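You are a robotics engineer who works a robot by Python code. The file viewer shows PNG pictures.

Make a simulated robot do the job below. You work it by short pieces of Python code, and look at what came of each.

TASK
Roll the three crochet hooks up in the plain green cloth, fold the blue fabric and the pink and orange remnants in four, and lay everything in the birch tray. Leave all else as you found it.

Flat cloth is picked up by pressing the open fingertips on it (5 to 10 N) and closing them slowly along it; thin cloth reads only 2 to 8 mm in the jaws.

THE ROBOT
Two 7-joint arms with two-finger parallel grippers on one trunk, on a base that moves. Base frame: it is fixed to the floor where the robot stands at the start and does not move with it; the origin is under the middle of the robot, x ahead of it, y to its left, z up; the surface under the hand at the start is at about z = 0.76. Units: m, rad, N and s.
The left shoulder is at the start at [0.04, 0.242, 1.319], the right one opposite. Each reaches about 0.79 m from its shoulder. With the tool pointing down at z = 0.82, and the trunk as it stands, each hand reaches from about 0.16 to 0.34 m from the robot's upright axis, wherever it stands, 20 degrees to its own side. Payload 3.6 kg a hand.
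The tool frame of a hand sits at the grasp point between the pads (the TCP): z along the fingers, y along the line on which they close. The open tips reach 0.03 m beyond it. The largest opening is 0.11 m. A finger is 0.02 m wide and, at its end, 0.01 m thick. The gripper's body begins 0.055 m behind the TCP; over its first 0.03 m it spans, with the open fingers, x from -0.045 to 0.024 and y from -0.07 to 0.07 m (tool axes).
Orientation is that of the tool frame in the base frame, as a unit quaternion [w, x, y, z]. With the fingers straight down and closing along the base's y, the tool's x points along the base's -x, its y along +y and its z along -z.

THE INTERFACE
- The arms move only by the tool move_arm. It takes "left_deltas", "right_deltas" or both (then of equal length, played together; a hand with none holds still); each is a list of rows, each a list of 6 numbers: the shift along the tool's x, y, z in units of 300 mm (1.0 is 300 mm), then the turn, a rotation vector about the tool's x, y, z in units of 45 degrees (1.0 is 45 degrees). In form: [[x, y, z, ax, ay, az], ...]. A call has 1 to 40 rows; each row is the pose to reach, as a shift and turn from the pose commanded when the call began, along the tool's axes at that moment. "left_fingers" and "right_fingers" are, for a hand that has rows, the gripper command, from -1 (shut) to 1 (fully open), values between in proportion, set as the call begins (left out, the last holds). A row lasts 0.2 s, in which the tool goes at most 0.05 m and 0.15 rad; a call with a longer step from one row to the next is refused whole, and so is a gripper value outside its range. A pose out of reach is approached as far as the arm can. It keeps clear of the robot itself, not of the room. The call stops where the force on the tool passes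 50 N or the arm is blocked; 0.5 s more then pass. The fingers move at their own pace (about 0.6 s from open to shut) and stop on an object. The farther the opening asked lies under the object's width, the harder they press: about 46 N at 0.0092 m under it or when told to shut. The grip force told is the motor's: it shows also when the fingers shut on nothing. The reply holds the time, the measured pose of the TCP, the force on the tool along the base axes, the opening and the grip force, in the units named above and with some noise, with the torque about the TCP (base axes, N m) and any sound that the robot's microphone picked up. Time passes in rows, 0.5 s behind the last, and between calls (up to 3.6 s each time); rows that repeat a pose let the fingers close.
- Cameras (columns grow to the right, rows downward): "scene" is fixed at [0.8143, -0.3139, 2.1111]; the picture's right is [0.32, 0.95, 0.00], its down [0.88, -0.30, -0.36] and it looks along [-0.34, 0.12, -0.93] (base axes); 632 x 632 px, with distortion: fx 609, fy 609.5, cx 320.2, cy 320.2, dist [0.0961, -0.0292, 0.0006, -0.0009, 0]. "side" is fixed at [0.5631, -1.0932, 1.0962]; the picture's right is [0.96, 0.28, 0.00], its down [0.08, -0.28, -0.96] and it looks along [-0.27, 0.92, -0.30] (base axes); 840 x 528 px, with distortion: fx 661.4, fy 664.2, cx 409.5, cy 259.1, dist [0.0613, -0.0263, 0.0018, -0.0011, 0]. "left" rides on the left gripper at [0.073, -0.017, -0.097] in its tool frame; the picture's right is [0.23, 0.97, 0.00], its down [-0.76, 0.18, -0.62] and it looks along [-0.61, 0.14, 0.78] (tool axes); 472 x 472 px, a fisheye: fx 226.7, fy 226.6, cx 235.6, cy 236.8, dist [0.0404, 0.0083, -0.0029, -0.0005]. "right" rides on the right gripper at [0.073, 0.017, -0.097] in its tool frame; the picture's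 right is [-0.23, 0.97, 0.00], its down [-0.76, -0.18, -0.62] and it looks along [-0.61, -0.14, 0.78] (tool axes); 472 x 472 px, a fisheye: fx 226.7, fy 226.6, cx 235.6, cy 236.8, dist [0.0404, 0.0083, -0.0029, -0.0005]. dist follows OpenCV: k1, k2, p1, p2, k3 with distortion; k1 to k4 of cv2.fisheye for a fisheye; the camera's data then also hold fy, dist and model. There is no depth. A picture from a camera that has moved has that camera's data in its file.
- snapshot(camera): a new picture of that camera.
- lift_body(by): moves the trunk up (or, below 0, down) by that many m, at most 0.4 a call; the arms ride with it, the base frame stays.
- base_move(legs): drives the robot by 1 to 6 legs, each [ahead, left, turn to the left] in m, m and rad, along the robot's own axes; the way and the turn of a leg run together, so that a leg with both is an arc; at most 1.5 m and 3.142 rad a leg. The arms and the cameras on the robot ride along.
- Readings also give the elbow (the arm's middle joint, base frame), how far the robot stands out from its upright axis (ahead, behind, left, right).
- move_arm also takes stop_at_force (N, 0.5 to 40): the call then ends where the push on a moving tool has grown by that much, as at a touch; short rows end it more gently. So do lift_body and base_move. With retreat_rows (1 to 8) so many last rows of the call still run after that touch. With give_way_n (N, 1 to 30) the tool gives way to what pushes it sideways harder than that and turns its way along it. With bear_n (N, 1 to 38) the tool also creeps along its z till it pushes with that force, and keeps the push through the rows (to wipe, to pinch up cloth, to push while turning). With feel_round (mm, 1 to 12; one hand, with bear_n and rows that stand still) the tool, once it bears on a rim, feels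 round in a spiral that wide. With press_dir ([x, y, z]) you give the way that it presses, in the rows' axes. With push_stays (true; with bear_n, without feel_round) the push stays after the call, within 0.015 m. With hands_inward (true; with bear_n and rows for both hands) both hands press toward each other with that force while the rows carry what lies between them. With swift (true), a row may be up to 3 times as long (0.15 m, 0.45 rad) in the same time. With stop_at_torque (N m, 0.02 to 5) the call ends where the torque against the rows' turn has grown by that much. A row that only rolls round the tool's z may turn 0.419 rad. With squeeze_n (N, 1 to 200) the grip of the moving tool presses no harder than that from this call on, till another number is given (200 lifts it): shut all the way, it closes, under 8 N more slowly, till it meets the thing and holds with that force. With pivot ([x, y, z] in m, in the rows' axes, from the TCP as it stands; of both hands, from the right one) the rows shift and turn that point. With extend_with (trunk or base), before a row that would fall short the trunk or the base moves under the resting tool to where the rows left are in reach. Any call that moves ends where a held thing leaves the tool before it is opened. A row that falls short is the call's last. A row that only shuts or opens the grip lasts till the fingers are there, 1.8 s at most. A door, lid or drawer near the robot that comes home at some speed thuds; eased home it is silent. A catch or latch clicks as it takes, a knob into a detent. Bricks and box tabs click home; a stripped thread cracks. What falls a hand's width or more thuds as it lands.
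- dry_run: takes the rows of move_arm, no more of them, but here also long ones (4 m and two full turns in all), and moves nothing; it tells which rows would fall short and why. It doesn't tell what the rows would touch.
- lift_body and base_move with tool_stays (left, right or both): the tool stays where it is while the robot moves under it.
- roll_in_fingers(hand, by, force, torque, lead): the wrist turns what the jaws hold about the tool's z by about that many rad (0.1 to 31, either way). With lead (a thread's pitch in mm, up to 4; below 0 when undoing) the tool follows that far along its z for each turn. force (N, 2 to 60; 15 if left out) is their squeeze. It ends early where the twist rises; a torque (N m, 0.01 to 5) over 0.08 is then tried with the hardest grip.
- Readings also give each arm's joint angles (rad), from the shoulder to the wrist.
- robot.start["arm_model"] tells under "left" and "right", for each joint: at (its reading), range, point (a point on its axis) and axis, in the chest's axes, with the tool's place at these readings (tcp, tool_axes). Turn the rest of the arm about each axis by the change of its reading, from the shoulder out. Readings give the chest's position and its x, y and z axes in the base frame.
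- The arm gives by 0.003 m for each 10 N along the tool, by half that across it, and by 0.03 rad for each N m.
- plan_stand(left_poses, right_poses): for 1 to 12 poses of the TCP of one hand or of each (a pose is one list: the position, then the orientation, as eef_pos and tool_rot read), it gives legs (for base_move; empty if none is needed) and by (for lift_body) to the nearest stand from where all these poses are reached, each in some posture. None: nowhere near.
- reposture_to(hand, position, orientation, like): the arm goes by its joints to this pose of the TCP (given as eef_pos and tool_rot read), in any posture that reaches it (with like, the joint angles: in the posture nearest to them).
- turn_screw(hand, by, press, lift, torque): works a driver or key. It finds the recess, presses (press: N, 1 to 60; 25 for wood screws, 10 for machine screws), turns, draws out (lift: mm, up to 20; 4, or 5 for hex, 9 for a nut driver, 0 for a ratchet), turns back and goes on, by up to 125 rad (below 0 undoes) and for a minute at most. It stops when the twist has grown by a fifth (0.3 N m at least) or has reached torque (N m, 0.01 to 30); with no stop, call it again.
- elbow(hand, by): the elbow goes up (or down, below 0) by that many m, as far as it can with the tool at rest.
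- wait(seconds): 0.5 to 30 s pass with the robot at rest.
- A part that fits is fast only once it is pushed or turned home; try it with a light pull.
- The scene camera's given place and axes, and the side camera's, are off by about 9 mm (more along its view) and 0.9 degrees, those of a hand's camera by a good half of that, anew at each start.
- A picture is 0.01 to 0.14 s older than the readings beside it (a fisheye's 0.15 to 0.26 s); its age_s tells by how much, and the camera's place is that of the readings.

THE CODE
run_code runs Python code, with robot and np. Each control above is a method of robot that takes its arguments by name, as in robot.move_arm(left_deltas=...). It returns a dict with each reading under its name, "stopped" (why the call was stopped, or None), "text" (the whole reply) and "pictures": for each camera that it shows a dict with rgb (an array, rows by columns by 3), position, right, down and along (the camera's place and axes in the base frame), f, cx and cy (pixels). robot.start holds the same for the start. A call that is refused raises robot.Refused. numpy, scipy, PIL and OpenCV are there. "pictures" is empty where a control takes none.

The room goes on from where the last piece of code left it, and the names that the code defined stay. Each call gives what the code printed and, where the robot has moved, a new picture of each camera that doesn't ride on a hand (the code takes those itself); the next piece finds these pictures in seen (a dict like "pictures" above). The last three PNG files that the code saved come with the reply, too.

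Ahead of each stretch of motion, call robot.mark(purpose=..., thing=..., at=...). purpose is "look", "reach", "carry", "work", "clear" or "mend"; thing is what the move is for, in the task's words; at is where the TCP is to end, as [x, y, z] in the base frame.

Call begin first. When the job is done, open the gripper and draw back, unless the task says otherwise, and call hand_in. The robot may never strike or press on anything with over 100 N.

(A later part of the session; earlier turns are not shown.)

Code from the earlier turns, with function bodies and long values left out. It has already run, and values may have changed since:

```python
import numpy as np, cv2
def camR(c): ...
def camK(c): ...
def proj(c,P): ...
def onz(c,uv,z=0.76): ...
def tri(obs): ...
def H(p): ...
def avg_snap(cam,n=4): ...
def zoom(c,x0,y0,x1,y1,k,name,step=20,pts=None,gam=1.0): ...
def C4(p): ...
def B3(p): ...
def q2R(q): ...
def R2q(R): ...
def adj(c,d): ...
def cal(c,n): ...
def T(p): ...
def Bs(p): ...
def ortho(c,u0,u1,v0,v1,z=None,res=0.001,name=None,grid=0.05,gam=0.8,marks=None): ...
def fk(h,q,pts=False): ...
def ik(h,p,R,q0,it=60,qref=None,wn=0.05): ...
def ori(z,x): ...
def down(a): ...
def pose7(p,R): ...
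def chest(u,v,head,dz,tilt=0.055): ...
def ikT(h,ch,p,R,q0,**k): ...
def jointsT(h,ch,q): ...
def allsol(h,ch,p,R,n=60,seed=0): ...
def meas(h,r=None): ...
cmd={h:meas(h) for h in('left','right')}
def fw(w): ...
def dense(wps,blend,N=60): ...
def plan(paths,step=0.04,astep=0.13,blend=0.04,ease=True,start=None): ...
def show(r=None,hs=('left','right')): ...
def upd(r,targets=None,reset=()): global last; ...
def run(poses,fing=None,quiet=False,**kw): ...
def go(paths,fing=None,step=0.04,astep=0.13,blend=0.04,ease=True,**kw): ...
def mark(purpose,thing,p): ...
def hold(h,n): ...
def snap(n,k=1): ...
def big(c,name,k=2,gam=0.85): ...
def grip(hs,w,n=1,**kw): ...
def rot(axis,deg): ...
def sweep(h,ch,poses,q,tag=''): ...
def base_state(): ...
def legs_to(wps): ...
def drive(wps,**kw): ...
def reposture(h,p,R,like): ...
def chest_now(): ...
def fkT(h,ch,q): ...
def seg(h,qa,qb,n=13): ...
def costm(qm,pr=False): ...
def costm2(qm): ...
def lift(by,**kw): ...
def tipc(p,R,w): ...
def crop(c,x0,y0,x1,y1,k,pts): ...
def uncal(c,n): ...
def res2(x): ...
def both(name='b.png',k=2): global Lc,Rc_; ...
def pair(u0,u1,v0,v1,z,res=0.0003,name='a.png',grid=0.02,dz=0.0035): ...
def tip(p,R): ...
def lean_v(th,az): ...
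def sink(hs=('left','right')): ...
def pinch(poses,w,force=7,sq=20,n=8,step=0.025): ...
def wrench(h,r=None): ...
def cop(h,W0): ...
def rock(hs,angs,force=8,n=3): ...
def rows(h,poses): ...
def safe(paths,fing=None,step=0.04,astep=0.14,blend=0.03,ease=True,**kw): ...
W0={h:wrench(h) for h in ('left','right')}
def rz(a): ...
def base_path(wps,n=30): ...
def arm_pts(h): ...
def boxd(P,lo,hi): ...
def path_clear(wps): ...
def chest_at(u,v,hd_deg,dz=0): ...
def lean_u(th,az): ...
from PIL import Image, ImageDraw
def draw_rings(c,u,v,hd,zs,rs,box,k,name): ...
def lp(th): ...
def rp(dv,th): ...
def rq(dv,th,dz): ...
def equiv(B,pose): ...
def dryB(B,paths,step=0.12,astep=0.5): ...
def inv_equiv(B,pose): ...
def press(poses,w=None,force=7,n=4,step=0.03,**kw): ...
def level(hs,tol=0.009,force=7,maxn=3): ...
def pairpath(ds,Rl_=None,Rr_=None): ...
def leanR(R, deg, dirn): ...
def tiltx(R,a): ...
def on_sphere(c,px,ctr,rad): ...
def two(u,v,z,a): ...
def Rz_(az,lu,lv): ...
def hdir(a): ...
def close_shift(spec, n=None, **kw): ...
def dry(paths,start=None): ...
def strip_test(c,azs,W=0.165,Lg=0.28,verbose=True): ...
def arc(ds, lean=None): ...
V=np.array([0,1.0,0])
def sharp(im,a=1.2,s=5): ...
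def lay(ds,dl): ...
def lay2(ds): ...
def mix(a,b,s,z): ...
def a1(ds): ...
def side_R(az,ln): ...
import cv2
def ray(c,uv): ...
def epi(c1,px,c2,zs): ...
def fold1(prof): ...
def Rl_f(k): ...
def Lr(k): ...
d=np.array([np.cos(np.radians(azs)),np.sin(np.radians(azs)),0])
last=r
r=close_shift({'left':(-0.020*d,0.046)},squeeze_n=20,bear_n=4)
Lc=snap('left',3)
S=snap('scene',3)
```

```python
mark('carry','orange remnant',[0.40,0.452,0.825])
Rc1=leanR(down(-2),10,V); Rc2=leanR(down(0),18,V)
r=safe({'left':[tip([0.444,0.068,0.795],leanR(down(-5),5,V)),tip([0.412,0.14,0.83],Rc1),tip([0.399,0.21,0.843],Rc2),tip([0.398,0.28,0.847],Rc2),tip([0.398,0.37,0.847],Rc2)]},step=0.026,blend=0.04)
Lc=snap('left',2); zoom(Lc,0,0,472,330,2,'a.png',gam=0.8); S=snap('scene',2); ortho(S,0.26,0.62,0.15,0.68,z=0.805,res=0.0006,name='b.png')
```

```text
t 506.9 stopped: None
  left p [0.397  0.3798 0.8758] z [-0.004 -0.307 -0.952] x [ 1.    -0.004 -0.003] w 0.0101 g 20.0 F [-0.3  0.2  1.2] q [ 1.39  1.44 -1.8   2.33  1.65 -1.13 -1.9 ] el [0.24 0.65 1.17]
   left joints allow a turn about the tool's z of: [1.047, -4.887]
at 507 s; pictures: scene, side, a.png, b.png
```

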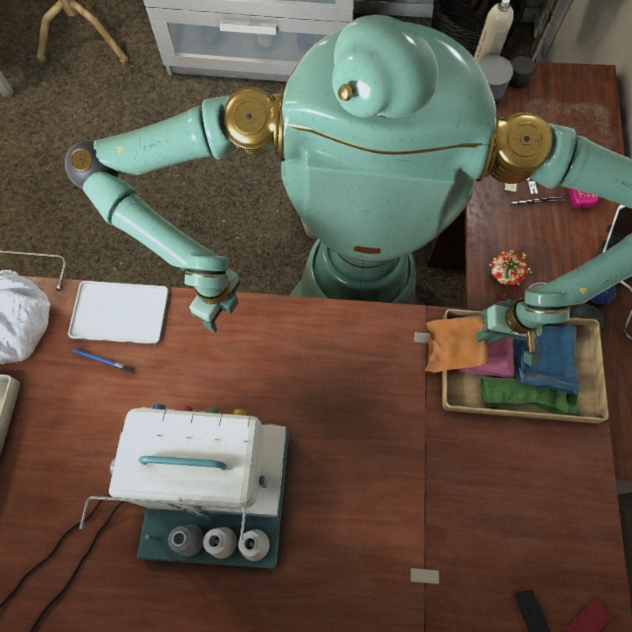

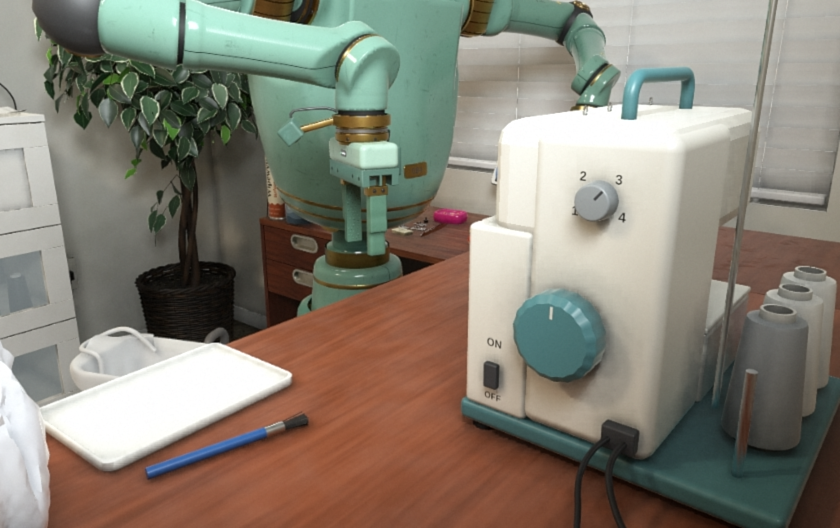

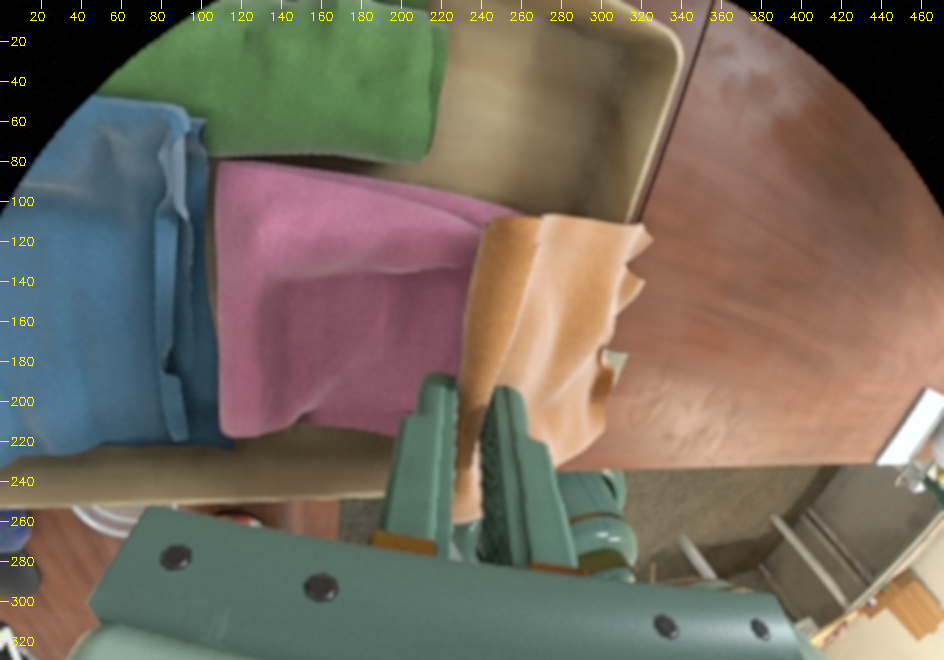

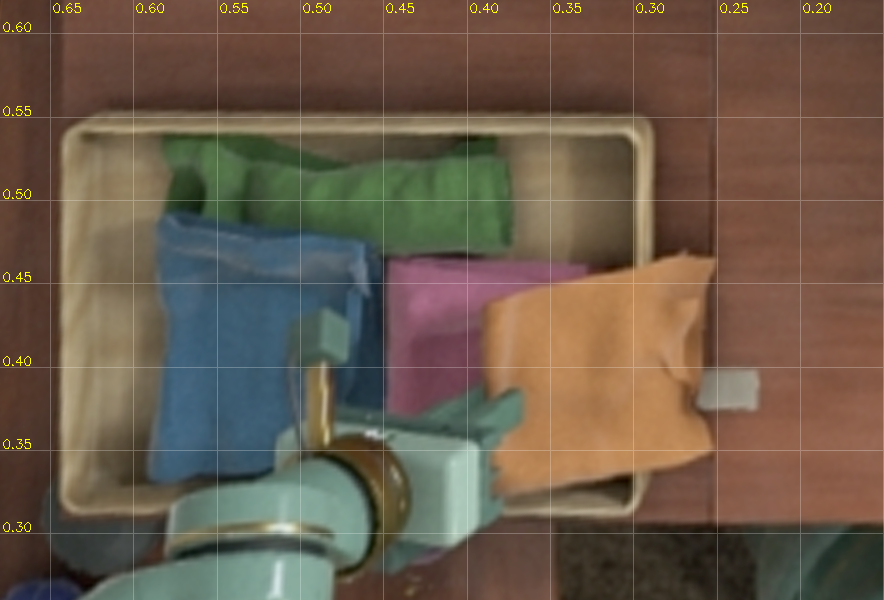

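```python
Re=leanR(down(0),14,V)
r=safe({'left':[tip([0.399,0.42,0.842],Rc2),tip([0.400,0.446,0.825],Rc2),tip([0.400,0.448,0.797],Re)]},step=0.018,blend=0.02)
Lc=snap('left',2); zoom(Lc,0,0,472,330,2,'a.png',gam=0.8); S=snap('scene',2); ortho(S,0.26,0.62,0.22,0.68,z=0.79,res=0.0005,name='b.png')
```

```text
t 508.9 stopped: None
  left p [0.4004 0.4557 0.8271] z [ 0.001 -0.237 -0.972] x [1.    0.003 0.   ] w 0.0101 g 20.0 F [ 0.2 -0.1  1.1] q [ 1.29  1.51 -1.83  2.14  1.63 -1.02 -2.18] el [0.21 0.66 1.17]
   left joints allow a turn about the tool's z of: [0.698, -5.061]
at 510 s; pictures: scene, side, a.png, b.png
```

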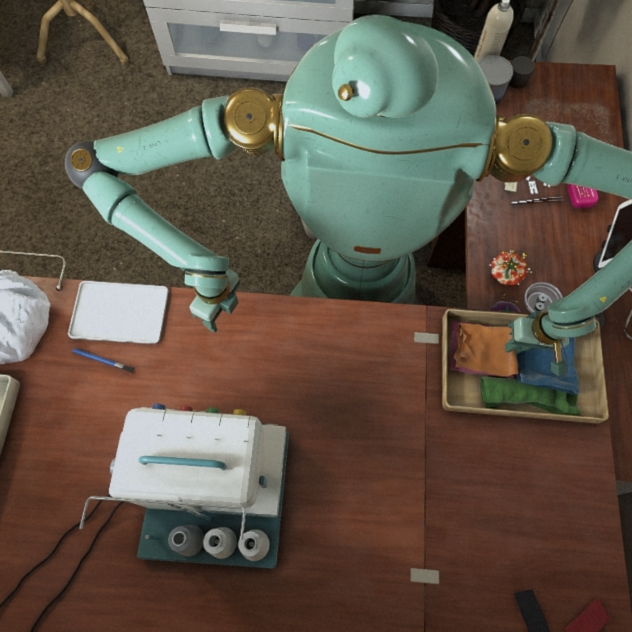

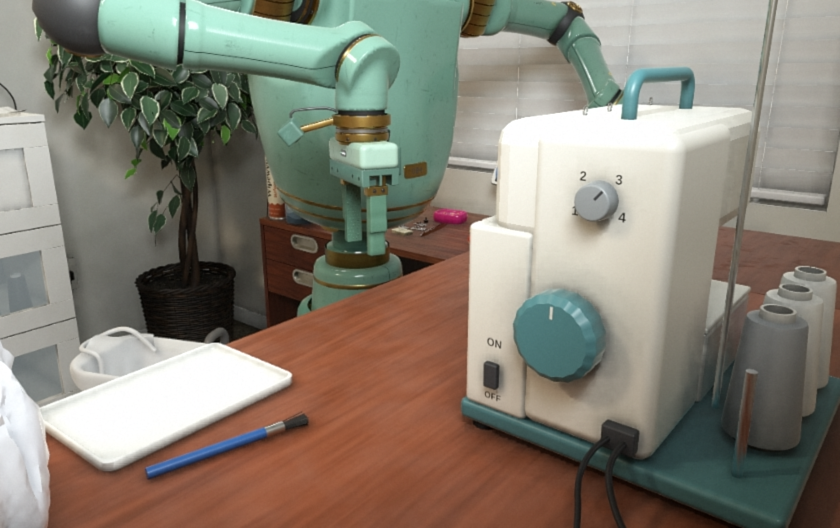

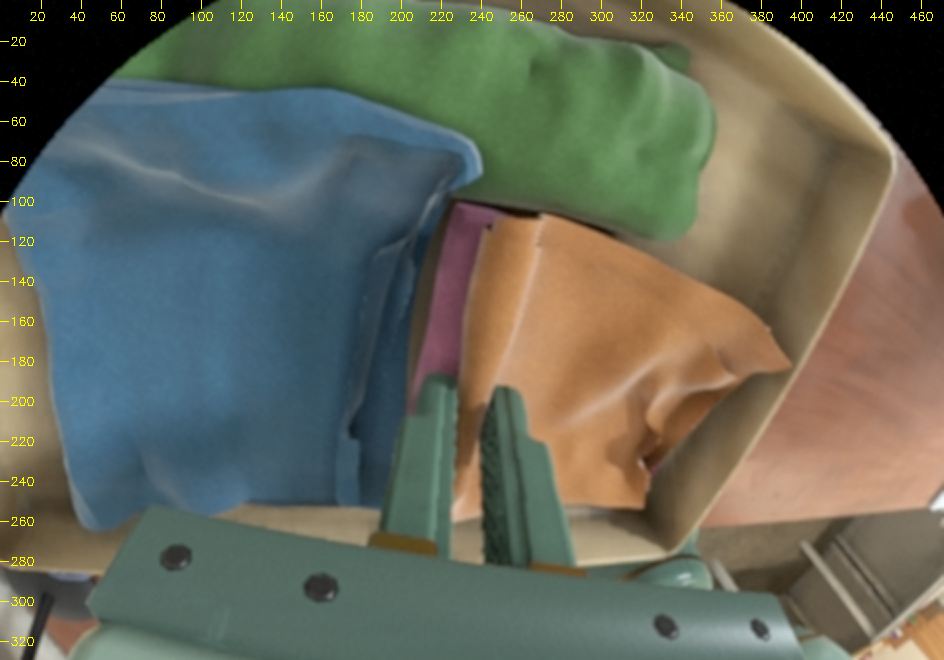

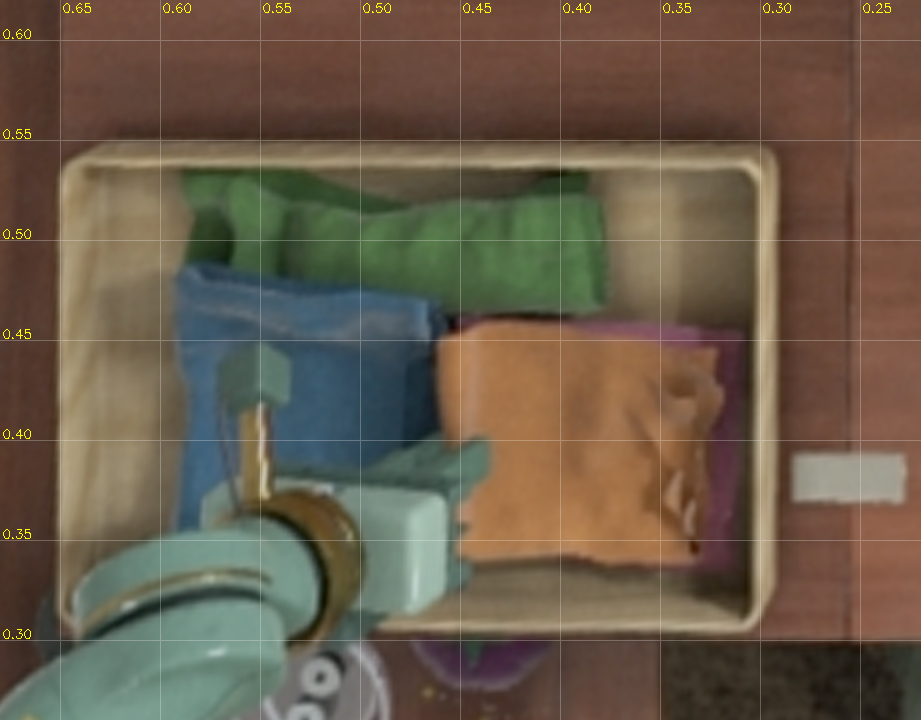

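```python
mark('clear','orange remnant',[0.43,0.43,0.91])
Rv=leanR(down(0),6,V)
r=safe({'left':[tip([0.400,0.447,0.793],Re),tip([0.400,0.451,0.794],leanR(down(0),10,V)),tip([0.400,0.457,0.806],Rv),tip([0.402,0.458,0.83],Rv),tip([0.425,0.44,0.88],down(10))]},{'left':0.028},step=0.010,blend=0.008)
Lc=snap('left',4); zoom(Lc,60,0,472,310,3,'a.png',gam=0.8); S=snap('scene',4); ortho(S,0.28,0.60,0.24,0.68,z=0.785,res=0.0005,name='b.png',grid=0.05)
```

```text
t 512.6 stopped: None
  left p [0.4244 0.4399 0.9106] z [ 0.004 -0.001 -1.   ] x [0.985 0.171 0.004] w 0.0281 g 0.0 F [-0.2 -0.1 -0.1] q [ 1.46  1.44 -1.67  2.31  1.77 -1.59 -1.54] el [0.24 0.65 1.17]
   left joints allow a turn about the tool's z of: [1.396, -4.538]
at 513 s; pictures: scene, side, a.png, b.png
```

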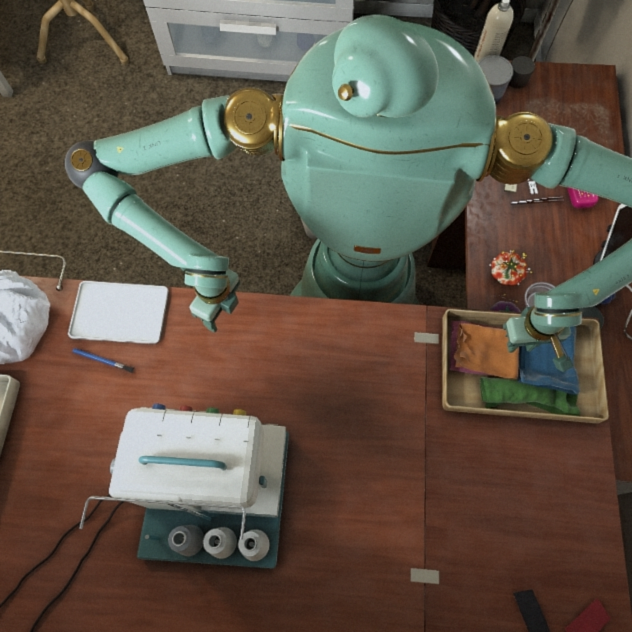

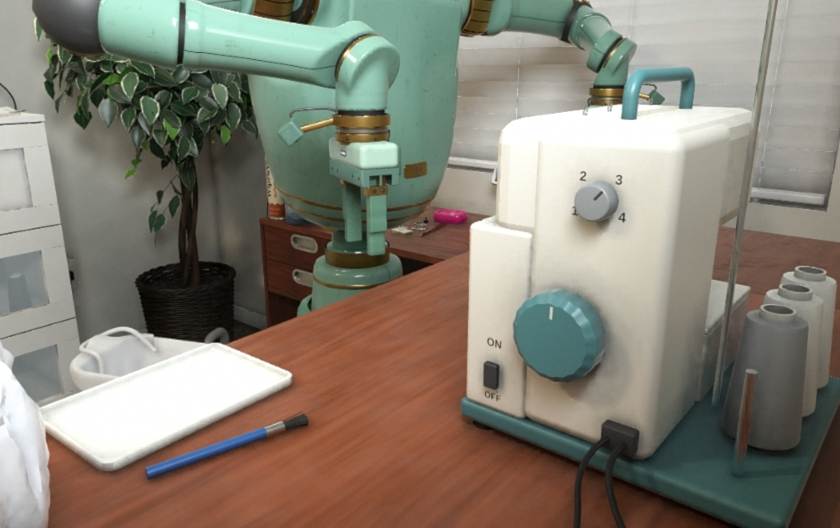

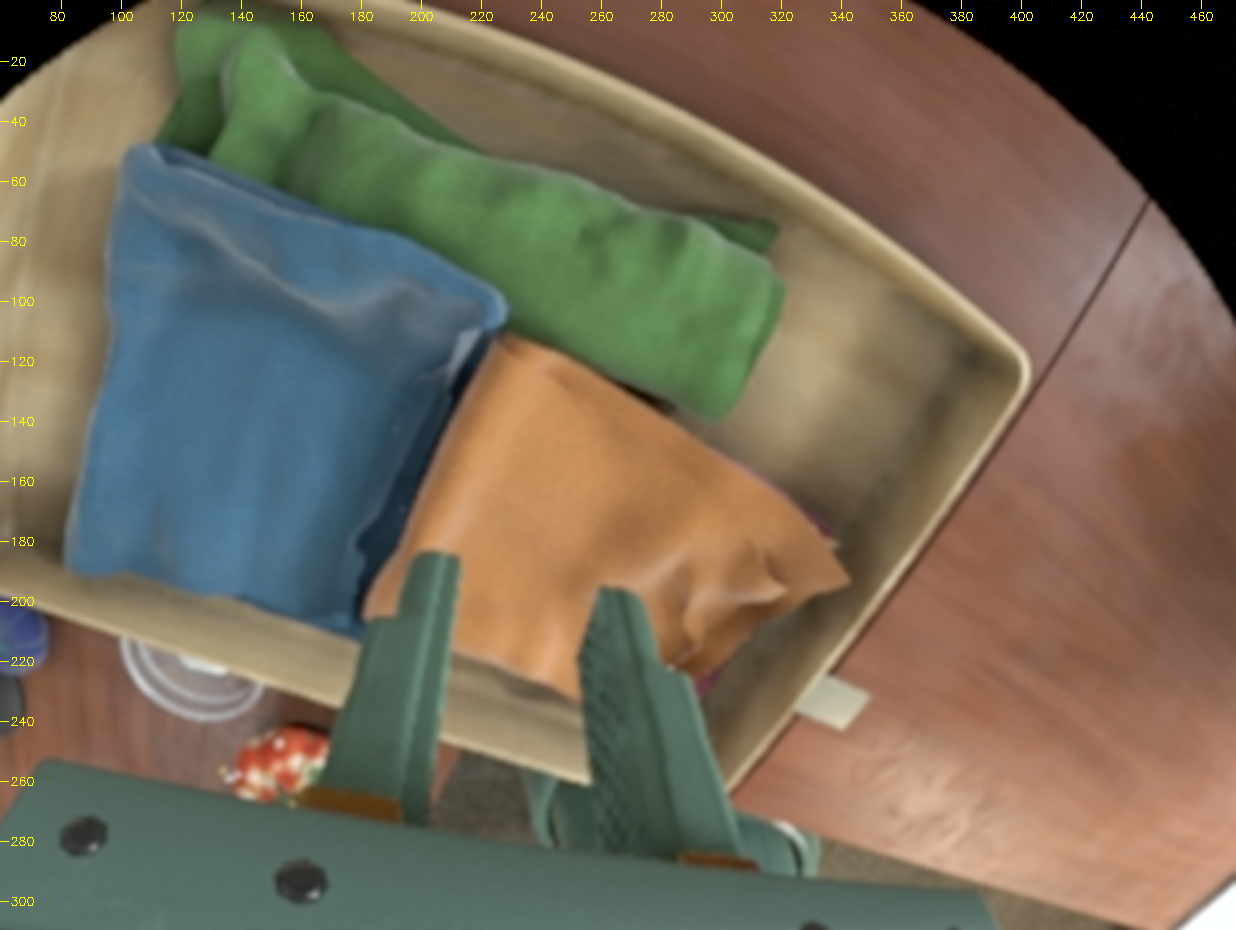

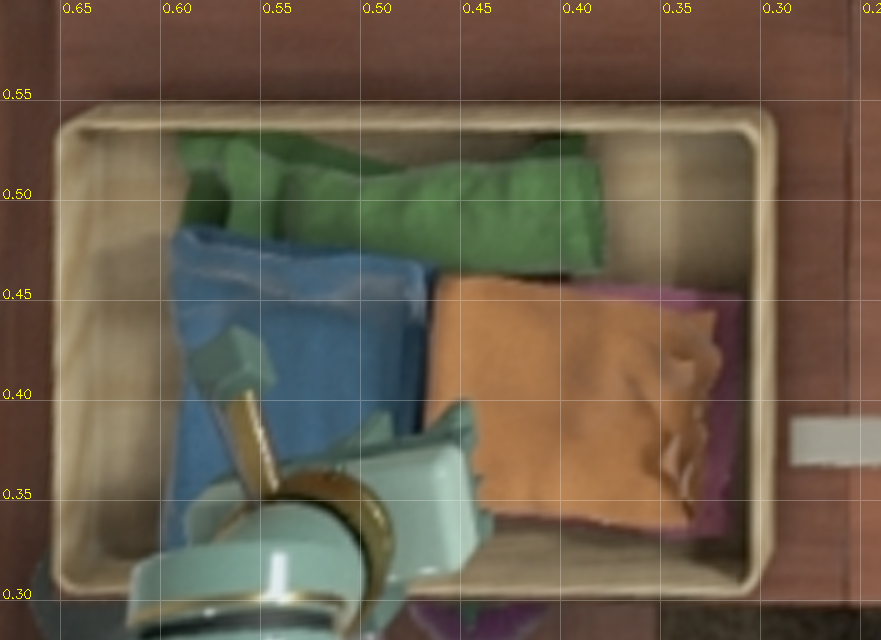

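```python
pE=np.array([0.42,0.20,0.97])
mark('clear','birch tray',pE)
r=safe({'left':[(np.array([0.425,0.36,0.95]),down(-5)),(pE,down(-30))]},{'left':0.11},step=0.04,blend=0.04)
Lc=snap('left',6); S=snap('scene',6)
zoom(Lc,0,60,300,330,4,'a.png',gam=0.85); zoom(S,430,295,625,435,6,'b.png',gam=0.9,step=0)
s0=robot.start['pictures']['scene']['rgb']
Image.fromarray(np.hstack([cv2.resize(s0,None,fx=1.5,fy=1.5,interpolation=cv2.INTER_CUBIC),cv2.resize(S['rgb'].astype(np.uint8),None,fx=1.5,fy=1.5,interpolation=cv2.INTER_CUBIC)])).save('c.png')
```

```text
t 514.6 stopped: None
  left p [0.421  0.2001 0.9701] z [-0.004  0.    -1.   ] x [ 0.866 -0.5   -0.004] w 0.1097 g 0.0 F [ 0.2 -0.   0. ] q [ 1.69  0.6  -1.68  2.27  2.04 -1.79 -1.38] el [0.44 0.49 1.19]
   left joints allow a turn about the tool's z of: [2.094, -4.887]
at 515 s; pictures: scene, side, a.png, b.png, c.png
```

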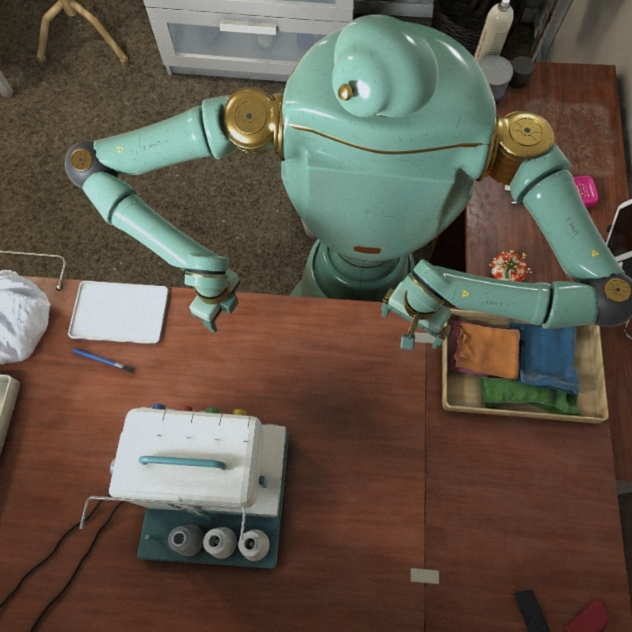

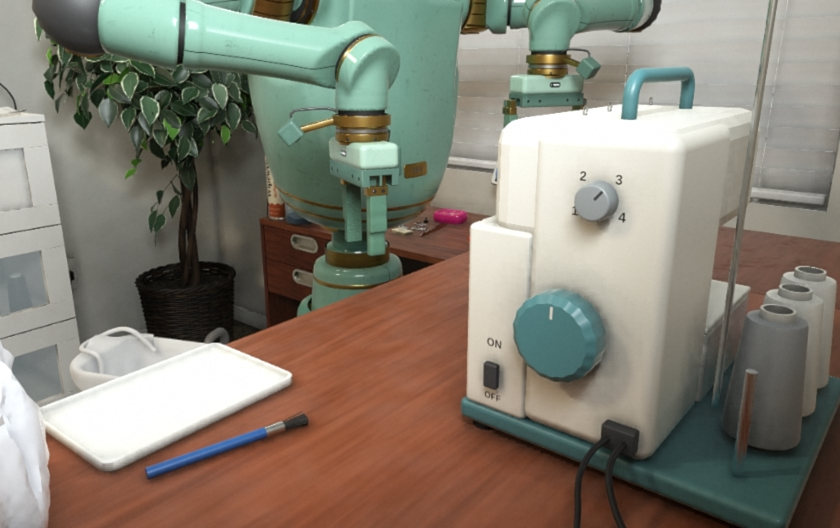

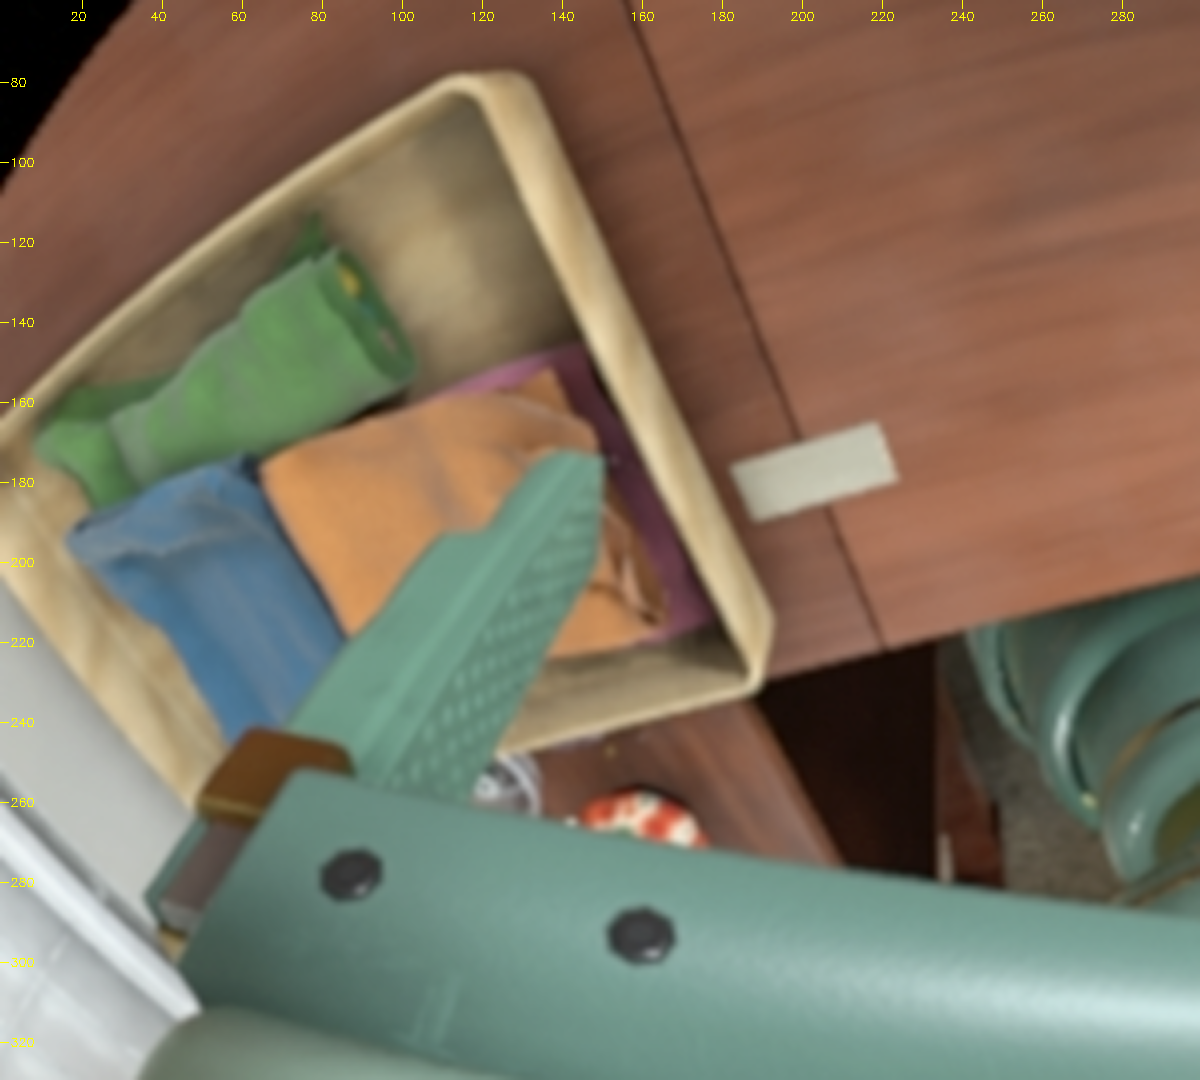

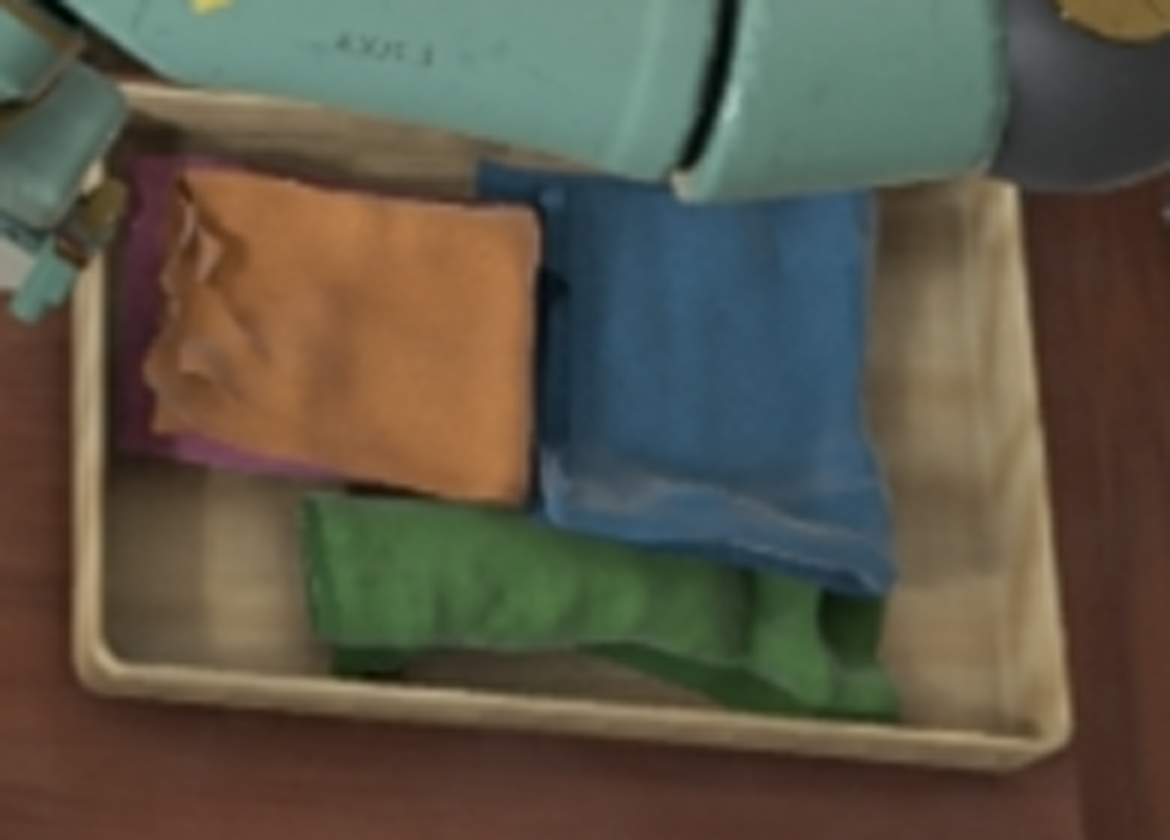

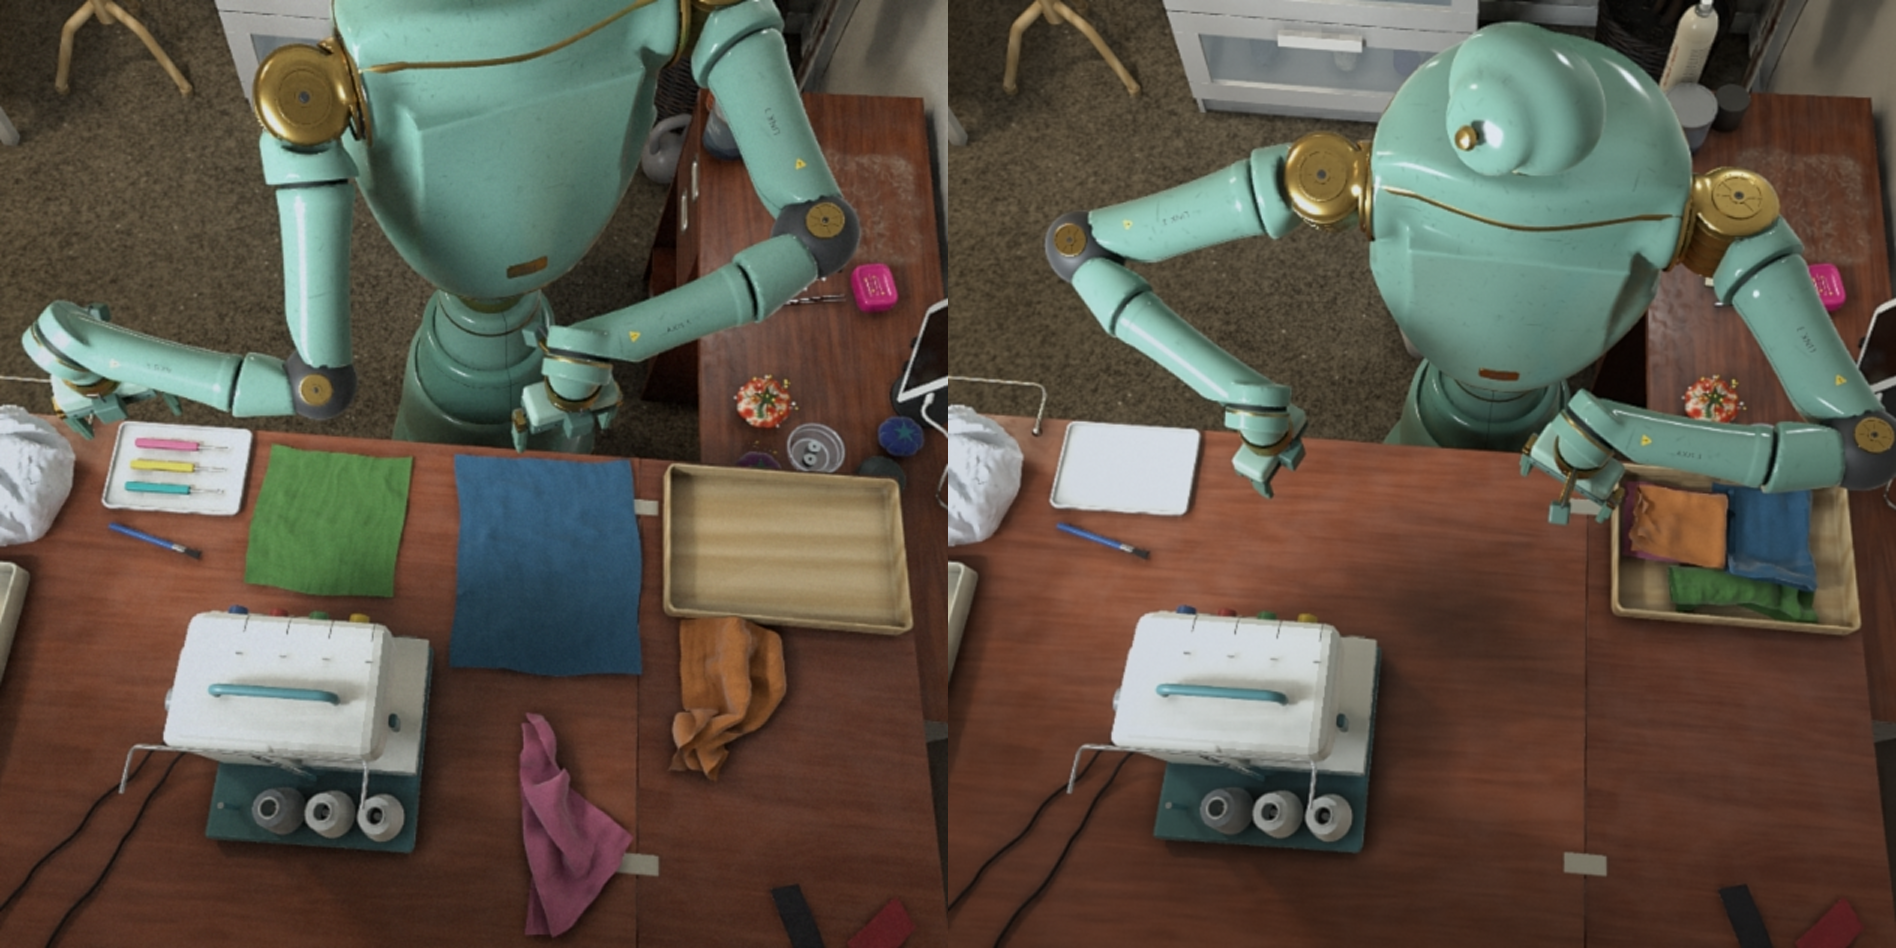

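Request:
hand_in()

```text
Handed in.
```

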